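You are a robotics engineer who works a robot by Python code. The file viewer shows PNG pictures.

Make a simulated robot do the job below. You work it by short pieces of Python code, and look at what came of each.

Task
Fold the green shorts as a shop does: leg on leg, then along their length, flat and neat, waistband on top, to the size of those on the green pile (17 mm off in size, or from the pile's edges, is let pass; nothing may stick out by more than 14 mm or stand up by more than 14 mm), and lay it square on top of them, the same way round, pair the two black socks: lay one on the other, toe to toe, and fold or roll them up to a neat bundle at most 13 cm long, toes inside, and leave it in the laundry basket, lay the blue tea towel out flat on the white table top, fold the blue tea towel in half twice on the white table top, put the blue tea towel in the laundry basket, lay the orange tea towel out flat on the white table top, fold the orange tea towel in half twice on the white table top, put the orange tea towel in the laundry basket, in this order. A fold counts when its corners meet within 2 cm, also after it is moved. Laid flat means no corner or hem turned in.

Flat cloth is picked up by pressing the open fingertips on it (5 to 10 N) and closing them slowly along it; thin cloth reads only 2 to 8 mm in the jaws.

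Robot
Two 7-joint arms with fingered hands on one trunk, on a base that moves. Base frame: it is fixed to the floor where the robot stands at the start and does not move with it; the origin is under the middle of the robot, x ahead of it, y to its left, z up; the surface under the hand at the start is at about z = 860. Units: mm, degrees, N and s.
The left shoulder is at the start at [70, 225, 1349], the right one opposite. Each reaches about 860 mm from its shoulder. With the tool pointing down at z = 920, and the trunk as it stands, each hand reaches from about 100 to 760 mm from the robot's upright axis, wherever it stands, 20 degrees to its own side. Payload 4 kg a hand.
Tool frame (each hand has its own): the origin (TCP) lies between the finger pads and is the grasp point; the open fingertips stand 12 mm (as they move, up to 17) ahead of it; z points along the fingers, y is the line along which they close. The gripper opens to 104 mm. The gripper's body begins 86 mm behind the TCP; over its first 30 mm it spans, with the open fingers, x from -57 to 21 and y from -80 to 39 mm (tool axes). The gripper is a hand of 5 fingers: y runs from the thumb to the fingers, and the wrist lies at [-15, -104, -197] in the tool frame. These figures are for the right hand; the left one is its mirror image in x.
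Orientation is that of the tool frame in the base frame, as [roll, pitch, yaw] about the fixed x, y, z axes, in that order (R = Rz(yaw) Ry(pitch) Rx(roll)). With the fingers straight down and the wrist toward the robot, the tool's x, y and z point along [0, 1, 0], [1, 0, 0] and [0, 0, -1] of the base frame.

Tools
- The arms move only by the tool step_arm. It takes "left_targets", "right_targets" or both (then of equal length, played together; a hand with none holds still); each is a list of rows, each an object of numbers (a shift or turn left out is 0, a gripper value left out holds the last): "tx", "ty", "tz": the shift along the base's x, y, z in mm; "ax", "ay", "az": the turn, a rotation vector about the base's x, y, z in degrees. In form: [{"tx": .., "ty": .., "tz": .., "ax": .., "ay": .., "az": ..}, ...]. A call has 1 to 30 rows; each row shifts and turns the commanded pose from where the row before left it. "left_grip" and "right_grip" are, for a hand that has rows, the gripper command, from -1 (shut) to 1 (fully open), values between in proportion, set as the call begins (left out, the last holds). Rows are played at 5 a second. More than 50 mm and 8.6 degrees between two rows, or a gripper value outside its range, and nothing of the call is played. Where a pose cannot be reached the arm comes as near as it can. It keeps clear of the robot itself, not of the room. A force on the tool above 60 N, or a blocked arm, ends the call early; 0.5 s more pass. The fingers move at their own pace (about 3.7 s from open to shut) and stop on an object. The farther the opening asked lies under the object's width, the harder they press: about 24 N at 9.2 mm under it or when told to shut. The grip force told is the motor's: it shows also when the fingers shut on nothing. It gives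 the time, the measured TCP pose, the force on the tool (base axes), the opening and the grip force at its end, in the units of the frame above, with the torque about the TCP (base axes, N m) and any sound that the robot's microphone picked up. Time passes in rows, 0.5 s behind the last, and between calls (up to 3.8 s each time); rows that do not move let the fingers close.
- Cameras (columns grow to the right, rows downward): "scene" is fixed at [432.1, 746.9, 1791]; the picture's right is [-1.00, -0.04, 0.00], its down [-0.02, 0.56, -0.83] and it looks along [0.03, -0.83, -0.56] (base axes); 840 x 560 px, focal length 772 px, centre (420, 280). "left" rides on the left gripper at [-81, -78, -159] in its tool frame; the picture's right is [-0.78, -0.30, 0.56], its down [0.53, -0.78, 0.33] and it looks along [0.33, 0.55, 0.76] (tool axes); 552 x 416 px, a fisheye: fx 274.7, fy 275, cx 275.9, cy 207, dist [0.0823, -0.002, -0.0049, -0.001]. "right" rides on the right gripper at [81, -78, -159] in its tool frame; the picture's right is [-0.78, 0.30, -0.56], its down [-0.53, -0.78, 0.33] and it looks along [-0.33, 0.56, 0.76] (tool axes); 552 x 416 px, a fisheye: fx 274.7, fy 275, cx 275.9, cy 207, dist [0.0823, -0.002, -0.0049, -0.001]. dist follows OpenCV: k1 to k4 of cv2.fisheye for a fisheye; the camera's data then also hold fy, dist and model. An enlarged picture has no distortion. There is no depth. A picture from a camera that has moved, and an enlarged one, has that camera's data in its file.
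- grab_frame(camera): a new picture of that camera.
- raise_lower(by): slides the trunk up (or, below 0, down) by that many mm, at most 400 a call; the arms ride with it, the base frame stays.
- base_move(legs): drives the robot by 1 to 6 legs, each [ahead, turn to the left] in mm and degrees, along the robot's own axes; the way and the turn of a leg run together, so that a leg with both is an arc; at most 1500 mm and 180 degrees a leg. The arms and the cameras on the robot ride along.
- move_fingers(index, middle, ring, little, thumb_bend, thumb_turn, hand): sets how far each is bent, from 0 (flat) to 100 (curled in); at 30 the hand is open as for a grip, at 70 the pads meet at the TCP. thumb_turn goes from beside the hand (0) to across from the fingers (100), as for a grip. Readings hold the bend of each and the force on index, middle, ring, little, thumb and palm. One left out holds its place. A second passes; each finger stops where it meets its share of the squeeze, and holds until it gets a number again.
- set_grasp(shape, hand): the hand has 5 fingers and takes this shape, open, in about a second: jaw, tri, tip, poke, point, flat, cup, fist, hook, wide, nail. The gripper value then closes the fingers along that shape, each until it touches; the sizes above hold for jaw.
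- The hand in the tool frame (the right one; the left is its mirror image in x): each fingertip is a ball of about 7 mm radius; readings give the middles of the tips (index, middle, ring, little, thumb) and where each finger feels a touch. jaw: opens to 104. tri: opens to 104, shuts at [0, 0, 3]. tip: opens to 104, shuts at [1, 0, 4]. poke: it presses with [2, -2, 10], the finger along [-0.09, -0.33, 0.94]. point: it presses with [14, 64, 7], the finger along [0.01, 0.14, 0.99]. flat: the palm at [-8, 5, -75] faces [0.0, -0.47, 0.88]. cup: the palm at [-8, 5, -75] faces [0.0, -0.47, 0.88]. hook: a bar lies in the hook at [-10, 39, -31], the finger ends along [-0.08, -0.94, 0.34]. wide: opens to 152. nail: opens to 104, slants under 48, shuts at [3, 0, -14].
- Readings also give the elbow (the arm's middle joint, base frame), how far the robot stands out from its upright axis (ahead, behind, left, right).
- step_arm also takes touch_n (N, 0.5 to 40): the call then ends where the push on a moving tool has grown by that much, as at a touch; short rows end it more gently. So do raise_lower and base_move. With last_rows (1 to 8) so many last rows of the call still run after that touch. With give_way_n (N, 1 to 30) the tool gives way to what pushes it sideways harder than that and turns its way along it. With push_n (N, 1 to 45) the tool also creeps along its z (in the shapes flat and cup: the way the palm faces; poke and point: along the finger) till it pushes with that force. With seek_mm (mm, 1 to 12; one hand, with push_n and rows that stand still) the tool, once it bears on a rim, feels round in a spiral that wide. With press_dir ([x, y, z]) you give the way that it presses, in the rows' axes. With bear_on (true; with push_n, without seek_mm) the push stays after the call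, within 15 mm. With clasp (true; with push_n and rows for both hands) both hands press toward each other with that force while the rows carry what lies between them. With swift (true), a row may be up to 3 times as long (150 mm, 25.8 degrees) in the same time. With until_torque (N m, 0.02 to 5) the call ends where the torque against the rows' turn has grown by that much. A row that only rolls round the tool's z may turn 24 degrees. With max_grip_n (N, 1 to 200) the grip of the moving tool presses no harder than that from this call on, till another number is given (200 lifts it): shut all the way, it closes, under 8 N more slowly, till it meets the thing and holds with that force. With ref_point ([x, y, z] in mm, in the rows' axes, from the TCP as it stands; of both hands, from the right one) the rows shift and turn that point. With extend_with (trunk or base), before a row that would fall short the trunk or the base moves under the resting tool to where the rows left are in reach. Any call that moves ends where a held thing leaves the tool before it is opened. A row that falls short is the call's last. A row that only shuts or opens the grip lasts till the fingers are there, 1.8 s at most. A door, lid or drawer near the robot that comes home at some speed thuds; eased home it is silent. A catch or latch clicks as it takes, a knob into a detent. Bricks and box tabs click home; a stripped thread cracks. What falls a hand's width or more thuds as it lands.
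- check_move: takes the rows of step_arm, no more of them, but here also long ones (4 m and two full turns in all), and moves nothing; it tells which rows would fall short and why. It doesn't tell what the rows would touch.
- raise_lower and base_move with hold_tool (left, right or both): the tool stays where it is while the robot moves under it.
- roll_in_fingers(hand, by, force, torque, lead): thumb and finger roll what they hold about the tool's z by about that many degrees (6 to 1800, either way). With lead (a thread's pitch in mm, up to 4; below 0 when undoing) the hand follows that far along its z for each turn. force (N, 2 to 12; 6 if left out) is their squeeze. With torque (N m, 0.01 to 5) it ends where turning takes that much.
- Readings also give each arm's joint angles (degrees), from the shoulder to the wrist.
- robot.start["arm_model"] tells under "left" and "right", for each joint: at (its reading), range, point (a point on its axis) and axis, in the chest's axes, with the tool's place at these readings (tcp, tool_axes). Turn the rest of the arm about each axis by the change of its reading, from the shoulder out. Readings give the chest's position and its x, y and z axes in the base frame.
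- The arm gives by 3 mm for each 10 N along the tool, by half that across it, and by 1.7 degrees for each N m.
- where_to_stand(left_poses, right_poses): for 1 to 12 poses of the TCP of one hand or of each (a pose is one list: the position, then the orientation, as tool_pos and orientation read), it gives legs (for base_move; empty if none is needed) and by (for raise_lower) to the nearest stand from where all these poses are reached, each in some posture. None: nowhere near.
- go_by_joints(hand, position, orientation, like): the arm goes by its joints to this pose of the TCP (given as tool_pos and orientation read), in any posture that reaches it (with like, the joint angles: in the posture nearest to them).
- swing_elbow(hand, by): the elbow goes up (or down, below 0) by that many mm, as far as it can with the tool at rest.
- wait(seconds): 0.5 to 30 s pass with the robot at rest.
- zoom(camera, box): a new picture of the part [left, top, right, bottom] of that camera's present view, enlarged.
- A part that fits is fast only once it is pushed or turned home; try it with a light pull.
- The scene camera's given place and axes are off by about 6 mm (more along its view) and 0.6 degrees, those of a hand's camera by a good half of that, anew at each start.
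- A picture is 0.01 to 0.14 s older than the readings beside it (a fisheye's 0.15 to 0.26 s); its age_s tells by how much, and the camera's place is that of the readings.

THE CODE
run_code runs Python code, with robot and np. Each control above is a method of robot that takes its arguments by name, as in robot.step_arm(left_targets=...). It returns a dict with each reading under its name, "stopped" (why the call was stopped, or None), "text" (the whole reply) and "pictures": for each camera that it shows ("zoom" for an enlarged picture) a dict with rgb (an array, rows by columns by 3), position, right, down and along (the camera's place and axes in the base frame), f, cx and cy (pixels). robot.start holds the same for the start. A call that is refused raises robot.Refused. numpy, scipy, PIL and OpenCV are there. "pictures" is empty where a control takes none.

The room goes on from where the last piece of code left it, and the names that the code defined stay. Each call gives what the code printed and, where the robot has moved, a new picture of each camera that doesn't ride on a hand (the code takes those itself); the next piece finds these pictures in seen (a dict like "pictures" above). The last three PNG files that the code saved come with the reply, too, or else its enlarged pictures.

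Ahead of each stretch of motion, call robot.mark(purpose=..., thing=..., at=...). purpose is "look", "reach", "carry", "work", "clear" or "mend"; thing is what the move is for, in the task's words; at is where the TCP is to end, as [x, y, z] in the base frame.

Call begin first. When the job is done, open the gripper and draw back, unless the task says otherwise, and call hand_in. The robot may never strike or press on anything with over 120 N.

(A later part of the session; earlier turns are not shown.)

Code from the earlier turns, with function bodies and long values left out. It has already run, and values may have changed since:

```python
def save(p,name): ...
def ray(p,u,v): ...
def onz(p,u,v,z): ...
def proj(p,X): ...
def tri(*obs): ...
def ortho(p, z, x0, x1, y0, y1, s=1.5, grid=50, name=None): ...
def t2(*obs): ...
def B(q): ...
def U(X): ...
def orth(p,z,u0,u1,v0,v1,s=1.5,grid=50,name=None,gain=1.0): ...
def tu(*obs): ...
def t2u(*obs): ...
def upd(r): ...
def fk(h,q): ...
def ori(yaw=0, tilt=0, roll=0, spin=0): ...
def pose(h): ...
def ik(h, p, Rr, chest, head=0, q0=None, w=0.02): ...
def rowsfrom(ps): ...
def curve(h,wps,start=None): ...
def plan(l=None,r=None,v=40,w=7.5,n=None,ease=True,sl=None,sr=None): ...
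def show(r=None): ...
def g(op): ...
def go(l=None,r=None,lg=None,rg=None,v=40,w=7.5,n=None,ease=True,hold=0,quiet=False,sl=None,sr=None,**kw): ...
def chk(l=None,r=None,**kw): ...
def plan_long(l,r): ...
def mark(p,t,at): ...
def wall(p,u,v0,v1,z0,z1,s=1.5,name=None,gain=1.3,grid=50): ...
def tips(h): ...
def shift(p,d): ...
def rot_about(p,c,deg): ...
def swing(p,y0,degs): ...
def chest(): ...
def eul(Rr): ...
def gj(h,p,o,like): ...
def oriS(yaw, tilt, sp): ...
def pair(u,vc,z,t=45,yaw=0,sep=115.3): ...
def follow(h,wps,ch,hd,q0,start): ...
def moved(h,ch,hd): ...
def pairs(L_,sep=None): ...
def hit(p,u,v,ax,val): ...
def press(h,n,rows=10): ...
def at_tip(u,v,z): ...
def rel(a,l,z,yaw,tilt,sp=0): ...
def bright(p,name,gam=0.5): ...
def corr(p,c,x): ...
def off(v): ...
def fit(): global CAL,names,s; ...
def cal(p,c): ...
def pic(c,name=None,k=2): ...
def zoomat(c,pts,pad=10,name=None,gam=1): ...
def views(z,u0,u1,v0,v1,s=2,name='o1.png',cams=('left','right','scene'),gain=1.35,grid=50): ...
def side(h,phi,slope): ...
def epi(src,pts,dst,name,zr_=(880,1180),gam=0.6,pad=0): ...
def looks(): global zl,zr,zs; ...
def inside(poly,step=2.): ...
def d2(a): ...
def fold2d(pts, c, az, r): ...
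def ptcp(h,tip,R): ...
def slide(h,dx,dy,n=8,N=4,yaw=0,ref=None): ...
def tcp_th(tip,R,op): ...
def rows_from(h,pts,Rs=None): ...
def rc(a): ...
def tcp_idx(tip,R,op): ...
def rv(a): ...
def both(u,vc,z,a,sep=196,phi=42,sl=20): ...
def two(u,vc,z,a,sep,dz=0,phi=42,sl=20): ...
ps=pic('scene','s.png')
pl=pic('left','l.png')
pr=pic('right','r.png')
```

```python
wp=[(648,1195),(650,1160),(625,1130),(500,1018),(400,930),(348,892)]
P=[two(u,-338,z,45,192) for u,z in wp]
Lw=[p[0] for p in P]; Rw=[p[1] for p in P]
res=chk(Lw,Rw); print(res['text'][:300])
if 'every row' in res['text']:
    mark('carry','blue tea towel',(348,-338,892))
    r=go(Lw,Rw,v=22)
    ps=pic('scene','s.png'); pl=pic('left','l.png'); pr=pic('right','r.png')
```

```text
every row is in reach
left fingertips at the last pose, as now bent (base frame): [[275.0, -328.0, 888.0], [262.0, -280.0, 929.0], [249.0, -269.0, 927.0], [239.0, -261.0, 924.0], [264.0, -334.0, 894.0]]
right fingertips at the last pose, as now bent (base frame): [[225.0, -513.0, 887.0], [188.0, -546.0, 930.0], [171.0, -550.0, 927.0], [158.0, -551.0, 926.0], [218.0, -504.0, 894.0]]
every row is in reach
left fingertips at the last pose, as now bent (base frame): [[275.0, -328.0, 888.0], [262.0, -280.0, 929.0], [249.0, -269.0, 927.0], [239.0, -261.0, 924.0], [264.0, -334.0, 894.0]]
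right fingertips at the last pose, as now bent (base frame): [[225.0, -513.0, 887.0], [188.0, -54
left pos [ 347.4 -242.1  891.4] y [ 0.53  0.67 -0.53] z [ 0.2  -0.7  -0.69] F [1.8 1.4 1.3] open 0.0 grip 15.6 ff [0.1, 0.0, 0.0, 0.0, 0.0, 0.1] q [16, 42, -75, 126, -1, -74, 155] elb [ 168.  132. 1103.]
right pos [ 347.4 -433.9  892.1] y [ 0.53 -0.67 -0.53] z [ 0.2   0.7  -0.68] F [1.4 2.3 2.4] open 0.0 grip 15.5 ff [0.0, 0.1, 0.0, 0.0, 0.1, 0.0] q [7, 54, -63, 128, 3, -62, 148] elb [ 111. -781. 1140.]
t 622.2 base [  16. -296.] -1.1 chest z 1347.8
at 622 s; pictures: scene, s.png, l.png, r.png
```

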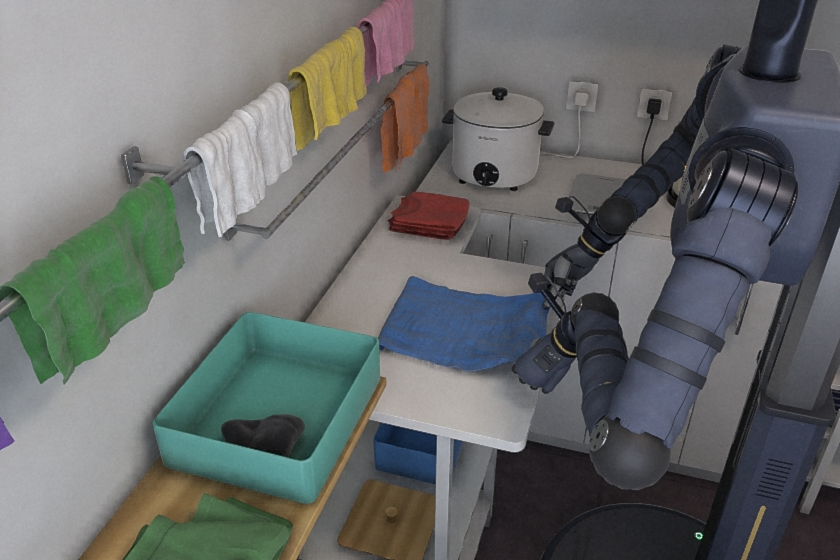

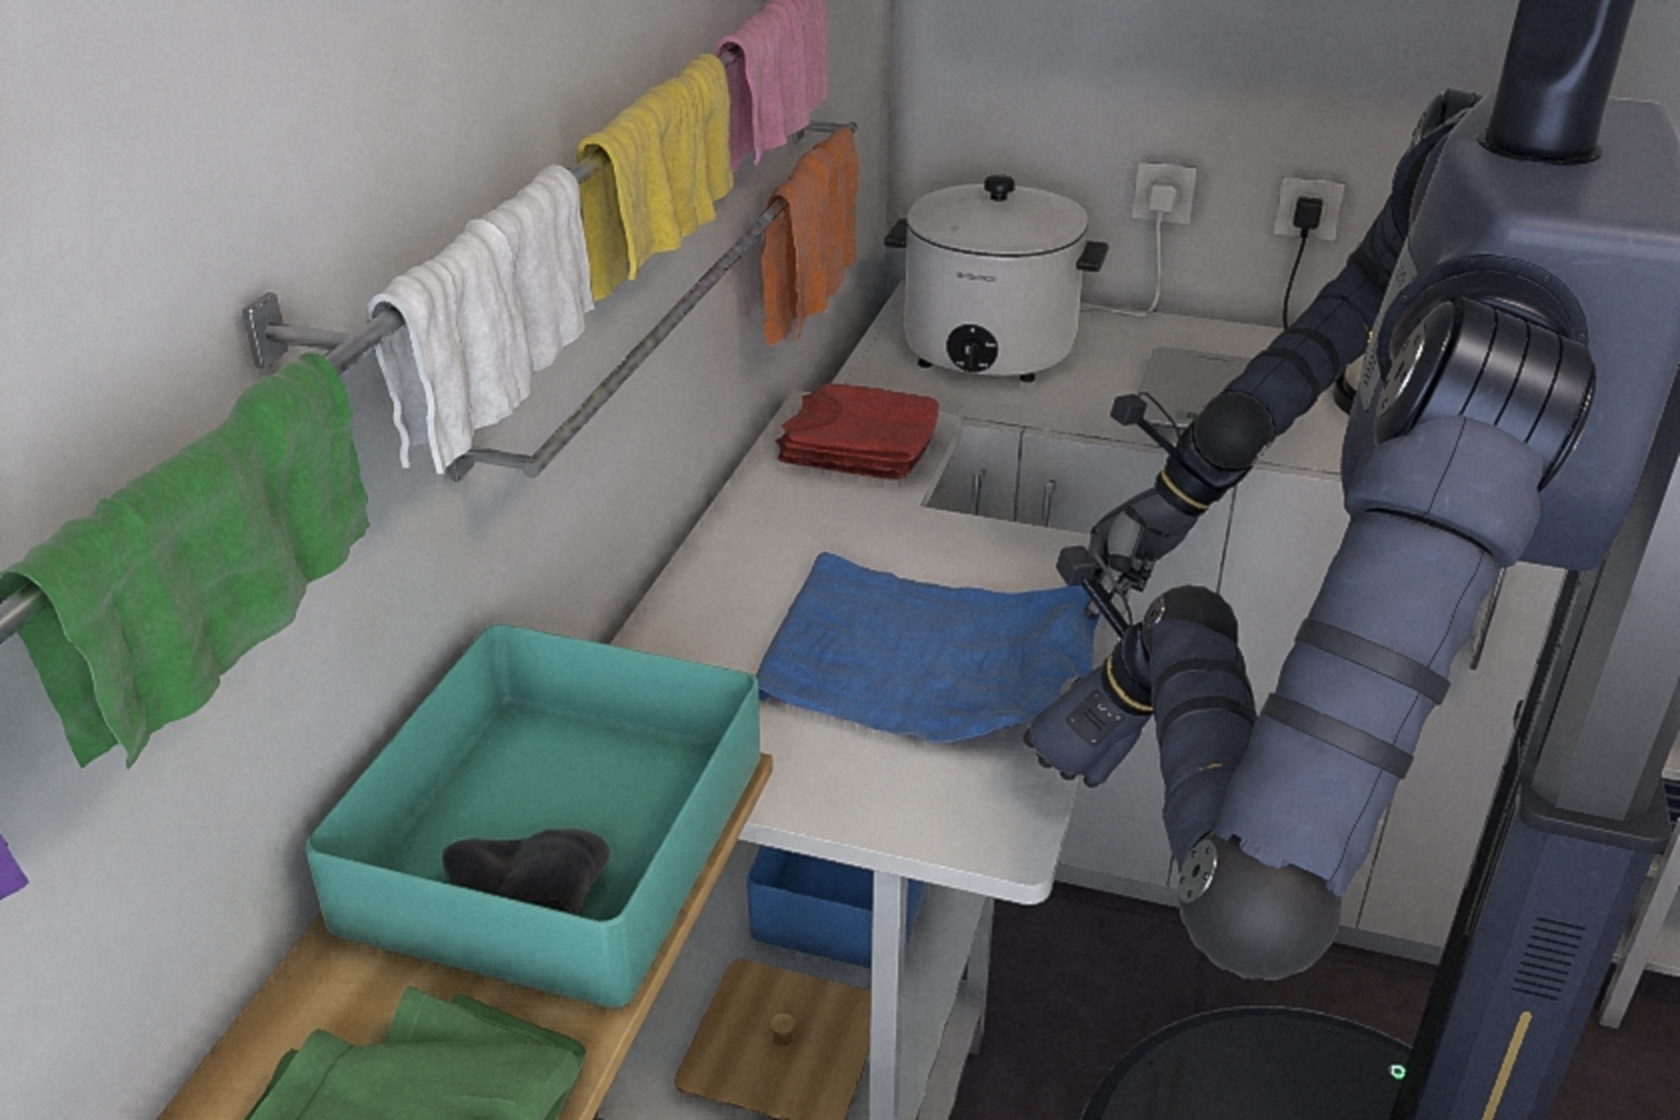

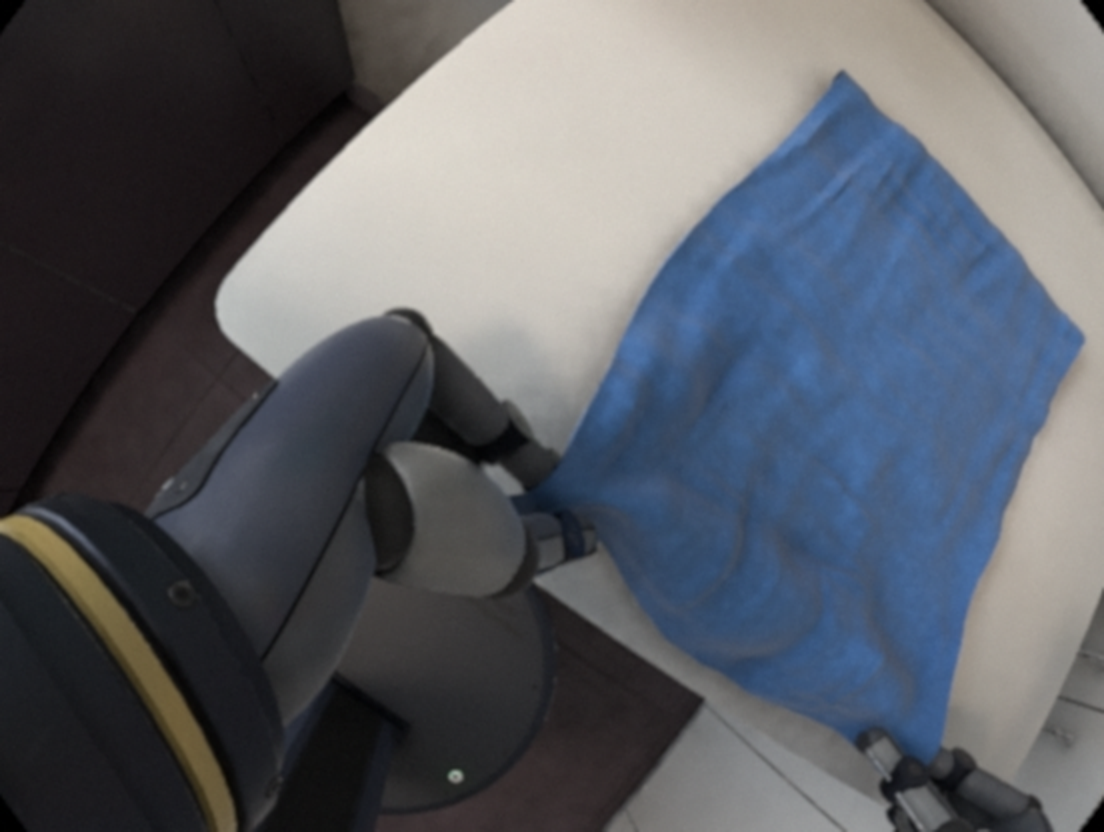

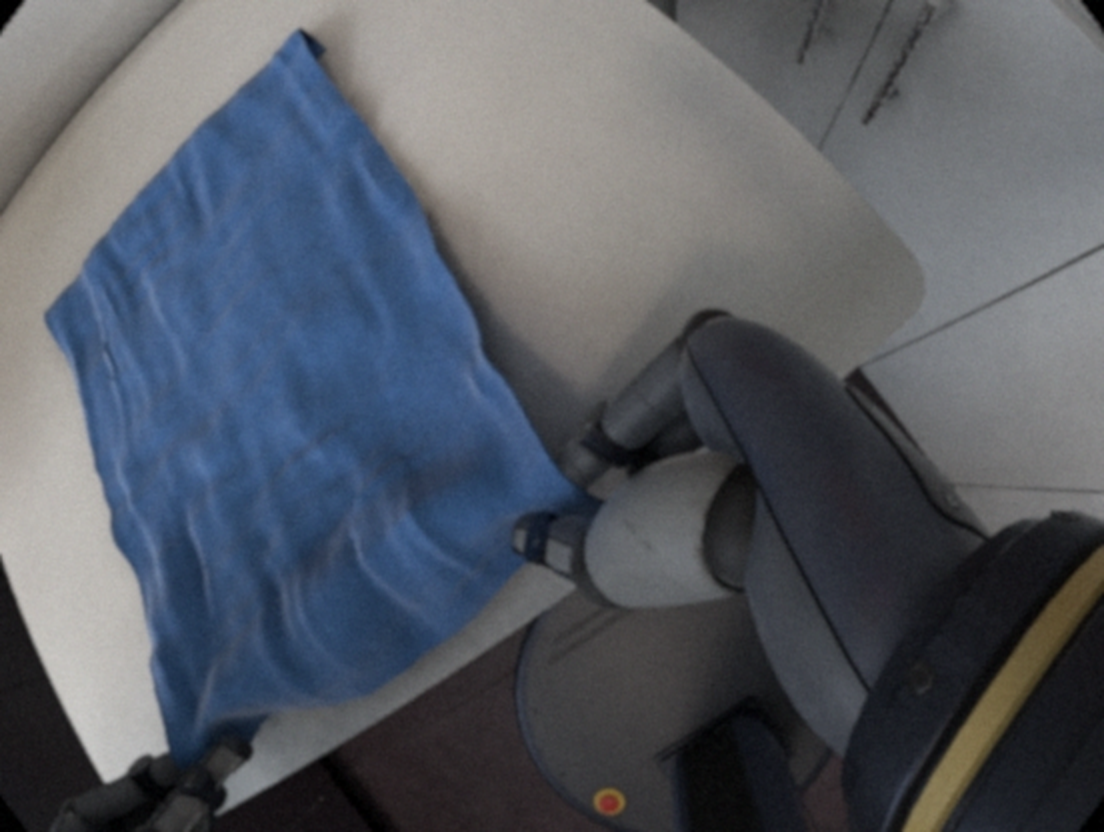

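```python
views(864,290,700,-500,-180,s=2,name='o1.png')
z1=zoomat('right',[(590,-430,864),(670,-430,864),(590,-480,864),(670,-480,864)],pad=8,name='z1.png',gam=0.7)
z2=zoomat('scene',[(590,-430,864),(670,-430,864),(590,-480,864),(670,-480,864)],pad=25,name='z2.png',gam=0.8)
print(t2u((pl,1084,340),(pr,302,30),(ps,821,553)))
print(t2u((pl,842,70),(pr,45,317)))
```

```text
Traceback (most recent call last):
  File "code179", line 2, in <module>
    views(864,290,700,-500,-180,s=2,name='o1.png')
    ~~~~~^^^^^^^^^^^^^^^^^^^^^^^^^^^^^^^^^^^^^^^^^
  File "code75", line 25, in views
    P[c]=p; ims.append(orth(p,z,u0,u1,v0,v1,s,gain=gain,grid=grid))
    ~^^^
TypeError: list indices must be integers or slices, not str
at 622 s; pictures: none, as the robot has not moved
```

```python
P={}
views(864,290,700,-500,-180,s=2,name='o1.png')
z1=zoomat('right',[(590,-430,864),(670,-430,864),(590,-480,864),(670,-480,864)],pad=8,name='z1.png',gam=0.7)
z2=zoomat('scene',[(590,-430,864),(670,-430,864),(590,-480,864),(670,-480,864)],pad=25,name='z2.png',gam=0.8)
print(t2u((pl,1084,340),(pr,302,30),(ps,821,553)))
print(t2u((pl,842,70),(pr,45,317)))
```

```text
(array([ 644. , -477.4,  870.9]), [1.8, 3.8, 2.7])
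(array([ 633.4, -232.7,  872.8]), [1.9, 1.9])
at 622 s; pictures: o1.png, z1.png, z2.png
```

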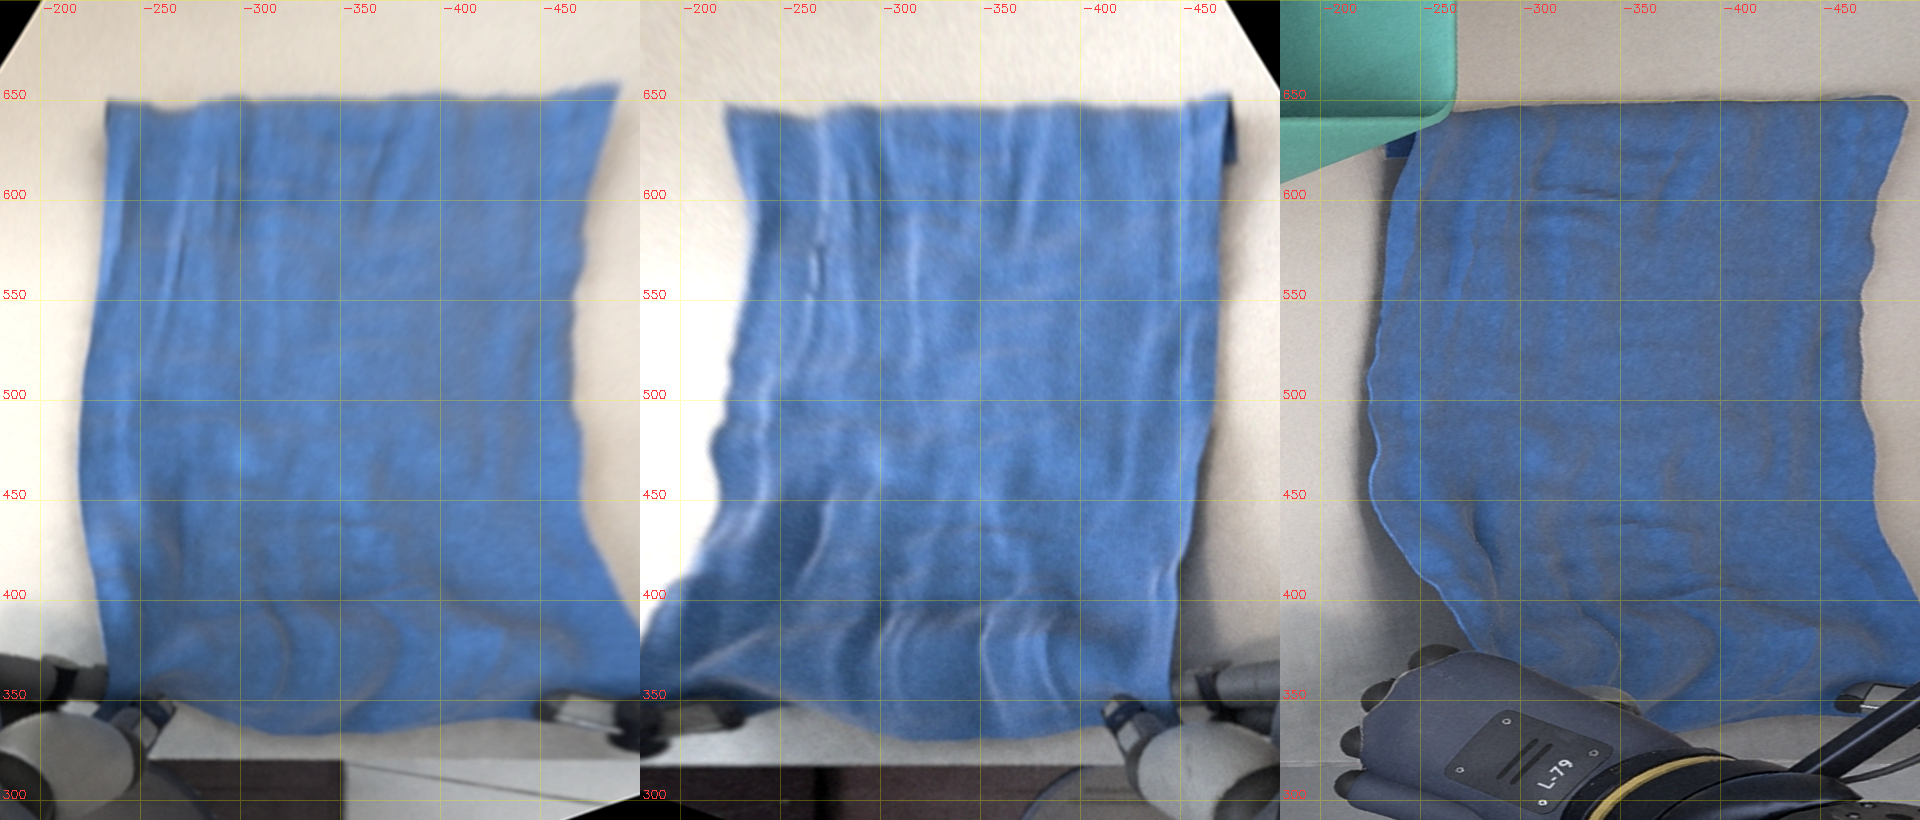

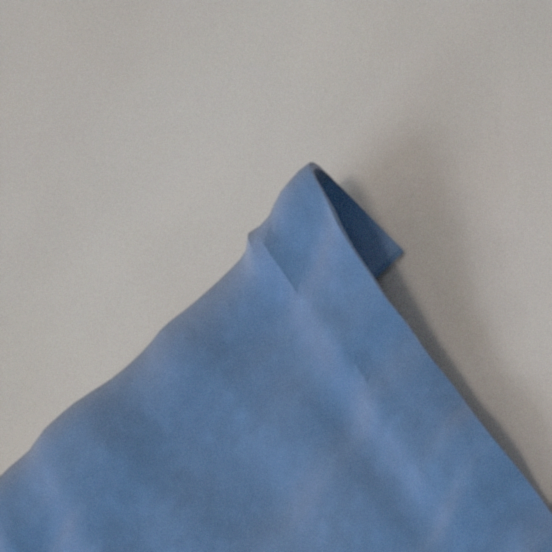

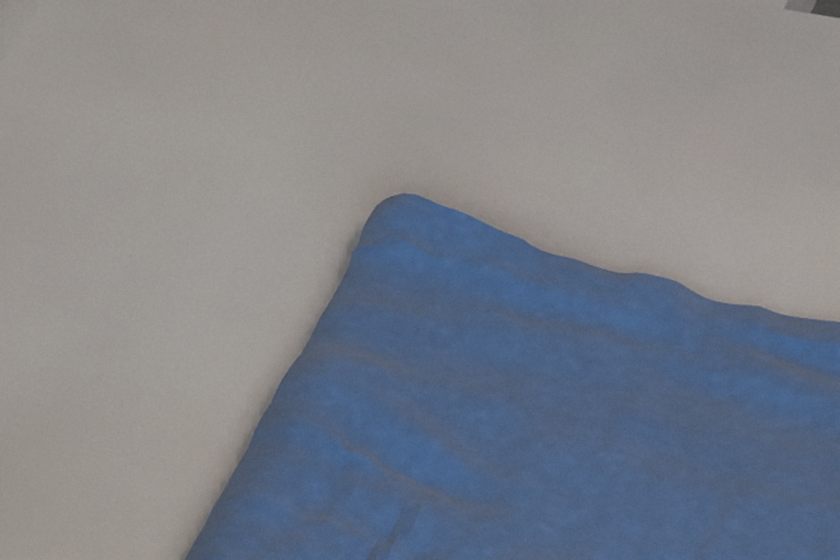

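```python
Lp,Rp=two(300,-338,892,45,192)
res=chk([Lp],[Rp])
if 'every row' in res['text']:
    mark('mend','blue tea towel',(300,-338,892))
    r=go([Lp],[Rp],n=2,ease=False)
    views(864,260,700,-500,-180,s=2,name='o1.png')
    z1=zoomat('right',[(550,-430,864),(670,-430,864),(550,-480,864),(670,-480,864)],pad=8,name='z1.png',gam=0.7)
```

```text
every row is in reach
left fingertips at the last pose, as now bent (base frame): [[229.0, -315.0, 889.0], [216.0, -268.0, 930.0], [203.0, -256.0, 927.0], [193.0, -248.0, 925.0], [218.0, -322.0, 895.0]]
right fingertips at the last pose, as now bent (base frame): [[179.0, -500.0, 887.0], [142.0, -533.0, 930.0], [126.0, -537.0, 927.0], [113.0, -539.0, 926.0], [172.0, -491.0, 894.0]]
left pos [ 300.3 -242.1  893. ] y [ 0.52  0.67 -0.53] z [ 0.21 -0.7  -0.69] F [0.4 1.7 0.6] open 0.0 grip 15.0 ff [0.0, 0.0, 0.0, 0.0, 0.0, 0.0] q [5, 42, -73, 130, -10, -76, 154] elb [ 122.  131. 1093.]
right pos [ 301.1 -433.8  892.2] y [ 0.53 -0.67 -0.52] z [ 0.21  0.7  -0.69] F [1.3 2.7 3. ] open 0.0 grip 15.2 ff [0.0, 0.0, 0.1, 0.1, 0.0, 0.0] q [0, 56, -65, 132, -6, -63, 152] elb [  86. -788. 1147.]
t 623.2 base [  16. -296.] -1.1 chest z 1348.3
at 624 s; pictures: scene, o1.png, z1.png
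```

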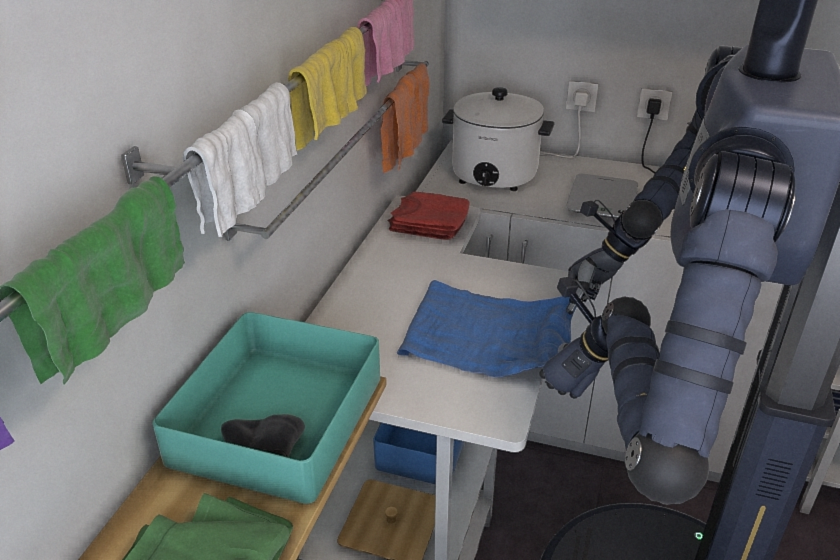

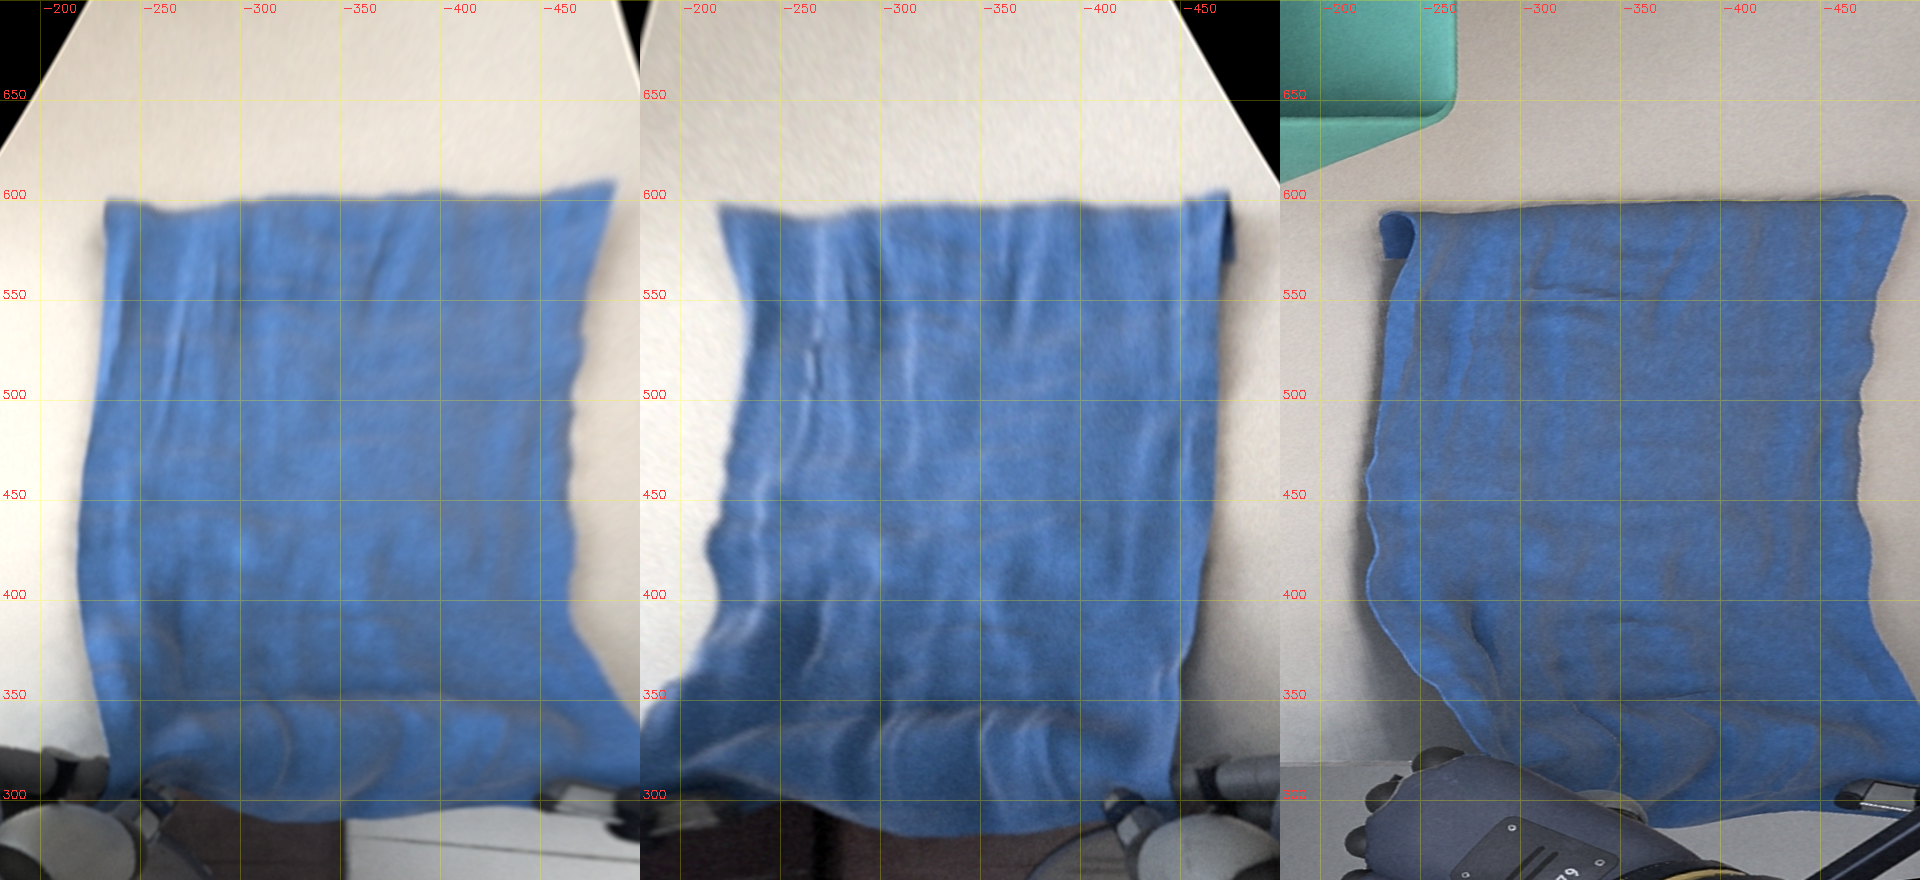

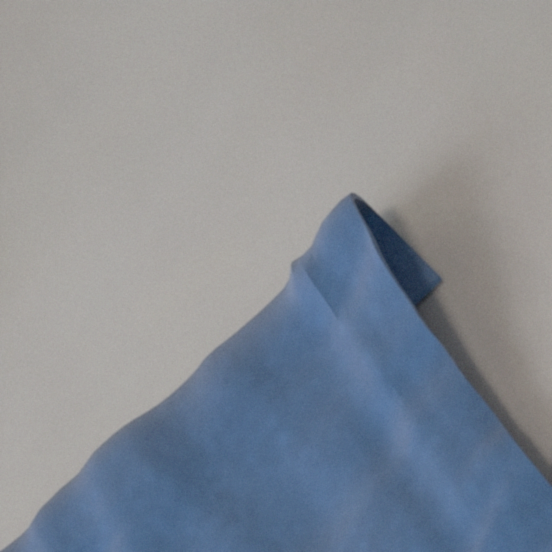

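```python
Lp,Rp=two(520,-338,1215,45,196)
res=chk([Lp],[Rp])
if 'every row' in res['text']:
    mark('mend','blue tea towel',(520,-338,1215))
    r=go([Lp],[Rp],v=35)
    ps=pic('scene','s.png'); pl=pic('left','l.png'); pr=pic('right','r.png')
```

```text
every row is in reach
left fingertips at the last pose, as now bent (base frame): [[441.0, -372.0, 1211.0], [429.0, -324.0, 1252.0], [416.0, -313.0, 1250.0], [406.0, -305.0, 1247.0], [431.0, -378.0, 1217.0]]
right fingertips at the last pose, as now bent (base frame): [[390.0, -560.0, 1210.0], [353.0, -593.0, 1253.0], [337.0, -597.0, 1251.0], [324.0, -599.0, 1249.0], [383.0, -551.0, 1217.0]]
left pos [ 519.7 -239.8 1213.9] y [ 0.52  0.67 -0.53] z [ 0.2  -0.7  -0.69] F [ 0.9  1.8 -0.2] open 0.0 grip 14.6 ff [0.1, 0.0, 0.0, 0.0, 0.0, 0.0] q [65, 34, -52, 123, 57, -104, 143] elb [ 352.   93. 1243.]
right pos [ 520.3 -435.7 1215.1] y [ 0.53 -0.67 -0.53] z [ 0.2   0.7  -0.69] F [0.7 3.1 2.7] open 0.0 grip 14.6 ff [0.0, 0.0, 0.0, 0.0, 0.1, 0.0] q [58, 42, -41, 124, 60, -103, 132] elb [ 300. -741. 1226.]
t 626.6 base [  16. -296.] -1.1 chest z 1349.3
at 628 s; pictures: scene, s.png, l.png, r.png
```

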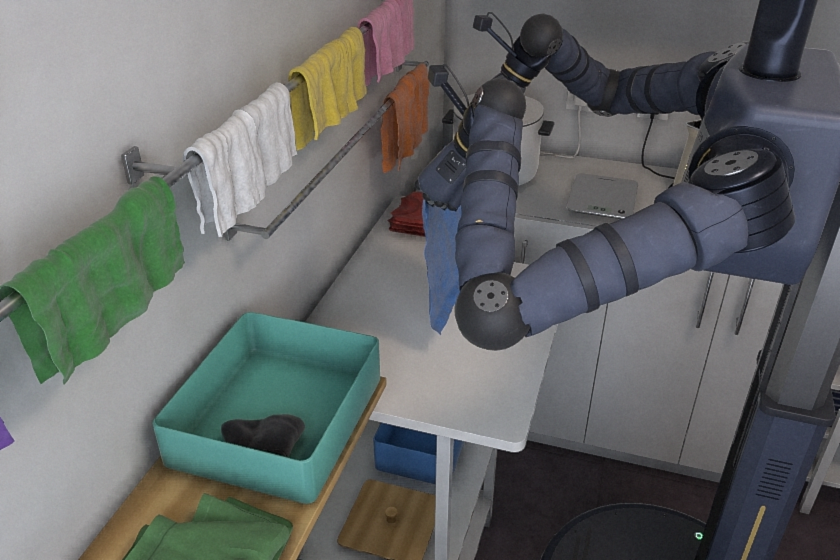

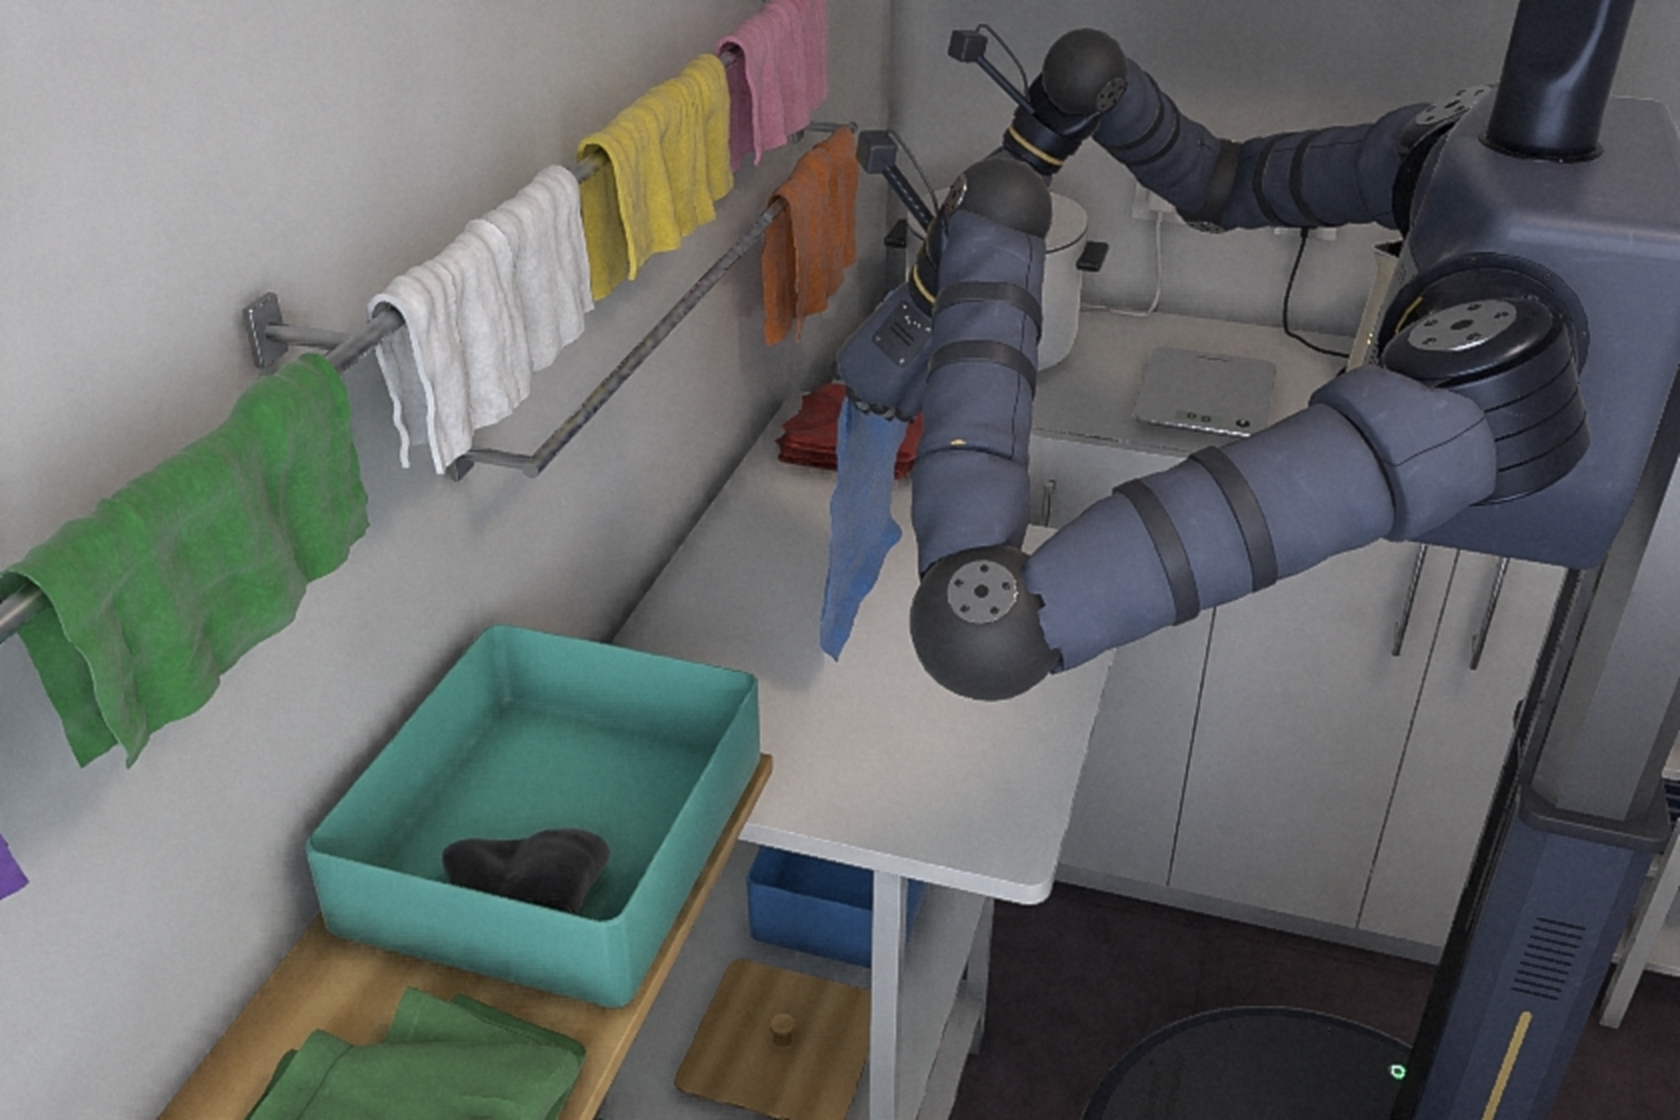

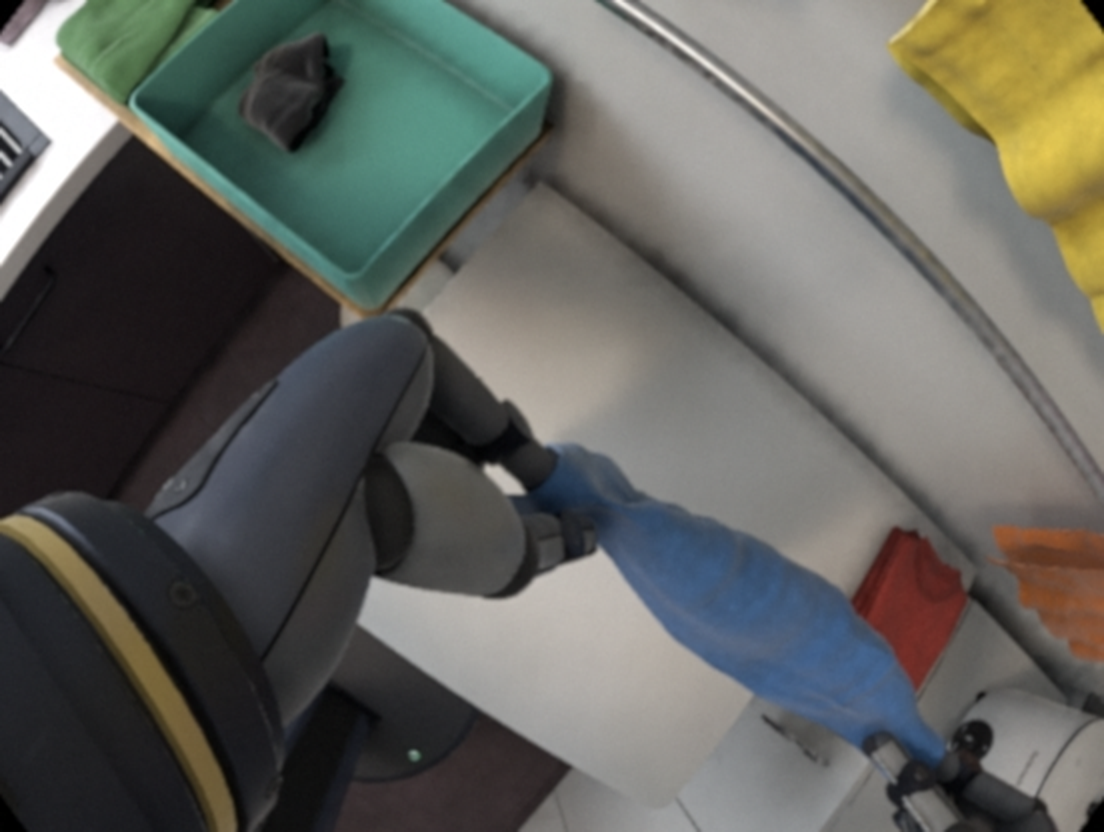

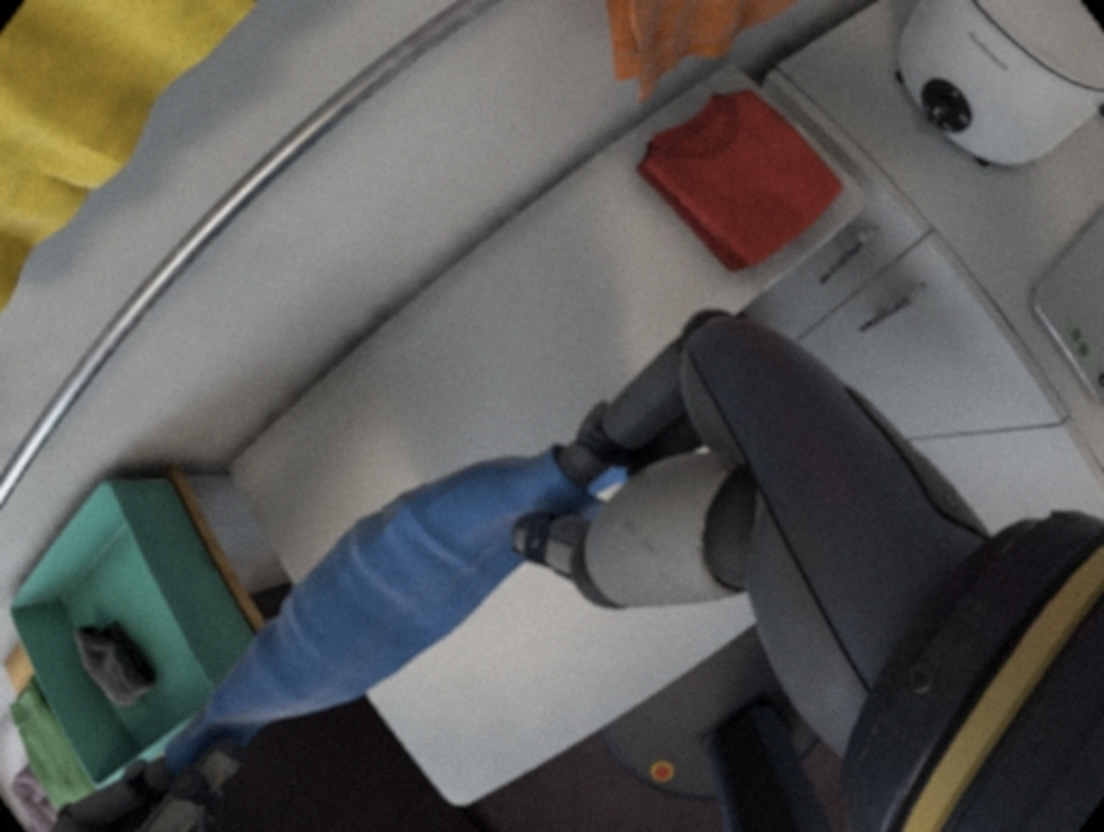

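```python
import time
for i in range(3):
    z=zoomat('scene',[(470,-220,880),(560,-220,880),(470,-470,980),(560,-470,980)],pad=15,name='z%d.png'%i,gam=0.8)
ps=pic('scene')
rgb=ps['rgb'].astype(int)
m=(rgb[...,2]-rgb[...,0]>45)
ys,xs=np.nonzero(m[250:360,380:480]); k=ys.argmax(); print(xs[k]+380,ys[k]+250)
for vv in (-225,-233,-245): print(hit(ps,xs[k]+380,ys[k]+250,1,vv))
```

```text
433 329
[ 520. -225.  944.]
[ 523. -233.  938.]
[ 526. -245.  929.]
at 629 s; pictures: z0.png, z1.png, z2.png
```

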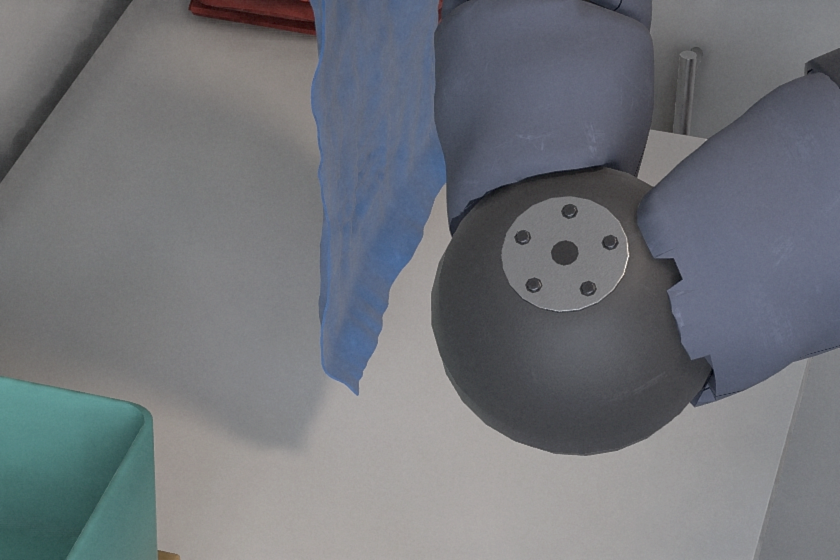

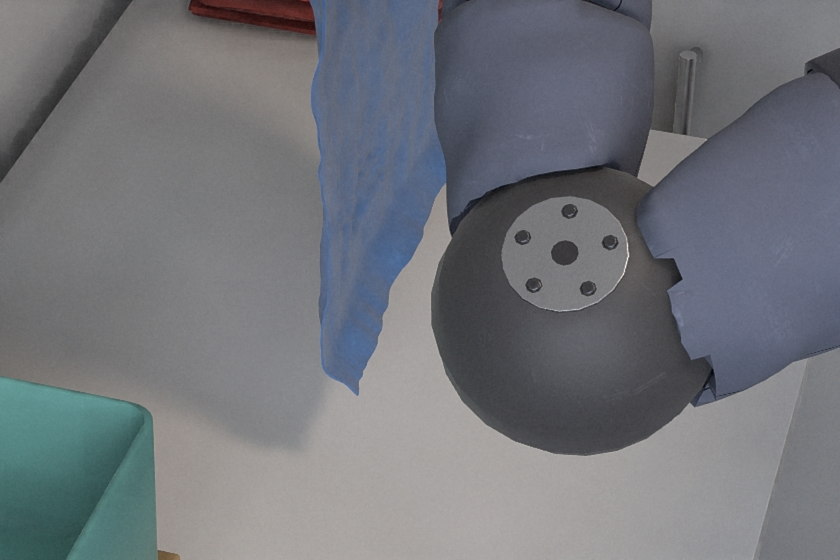

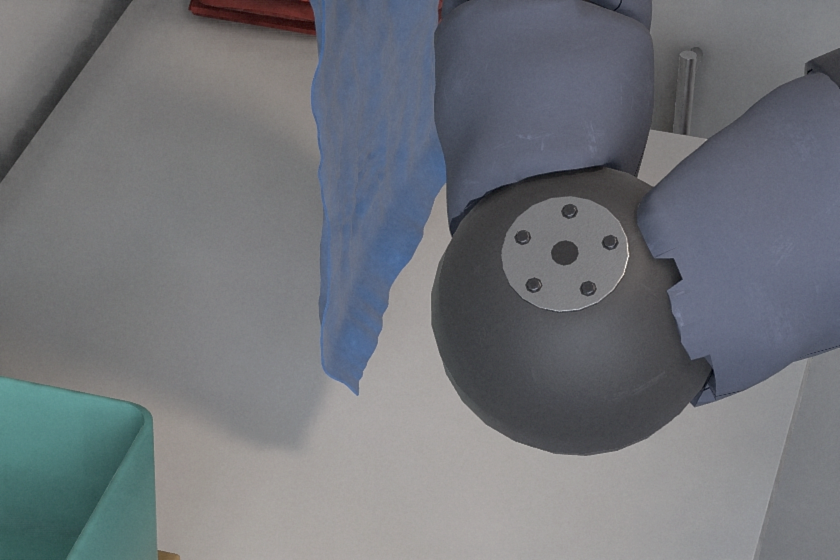

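```python
for z_ in (1240,1180,1100,1020,950):
    row=[]
    for u_ in (320,360,400,440,480,660):
        Lp,Rp=two(u_,-338,z_,45,196)
        import io,contextlib
        with contextlib.redirect_stdout(io.StringIO()):
            res=chk([Lp],[Rp])
        row.append('ok' if 'every row' in res['text'] else '--')
    print(z_,row)
import os; print(os.cpu_count())
try:
    import numba; print('numba')
except Exception as e: print(e)
```

```text
1240 ['--', '--', '--', 'ok', 'ok', 'ok']
1180 ['--', '--', '--', 'ok', 'ok', 'ok']
1100 ['--', '--', '--', 'ok', 'ok', 'ok']
1020 ['--', '--', 'ok', 'ok', 'ok', 'ok']
950 ['ok', 'ok', 'ok', 'ok', 'ok', 'ok']
2
No module named 'numba'
at 629 s; pictures: scene
```

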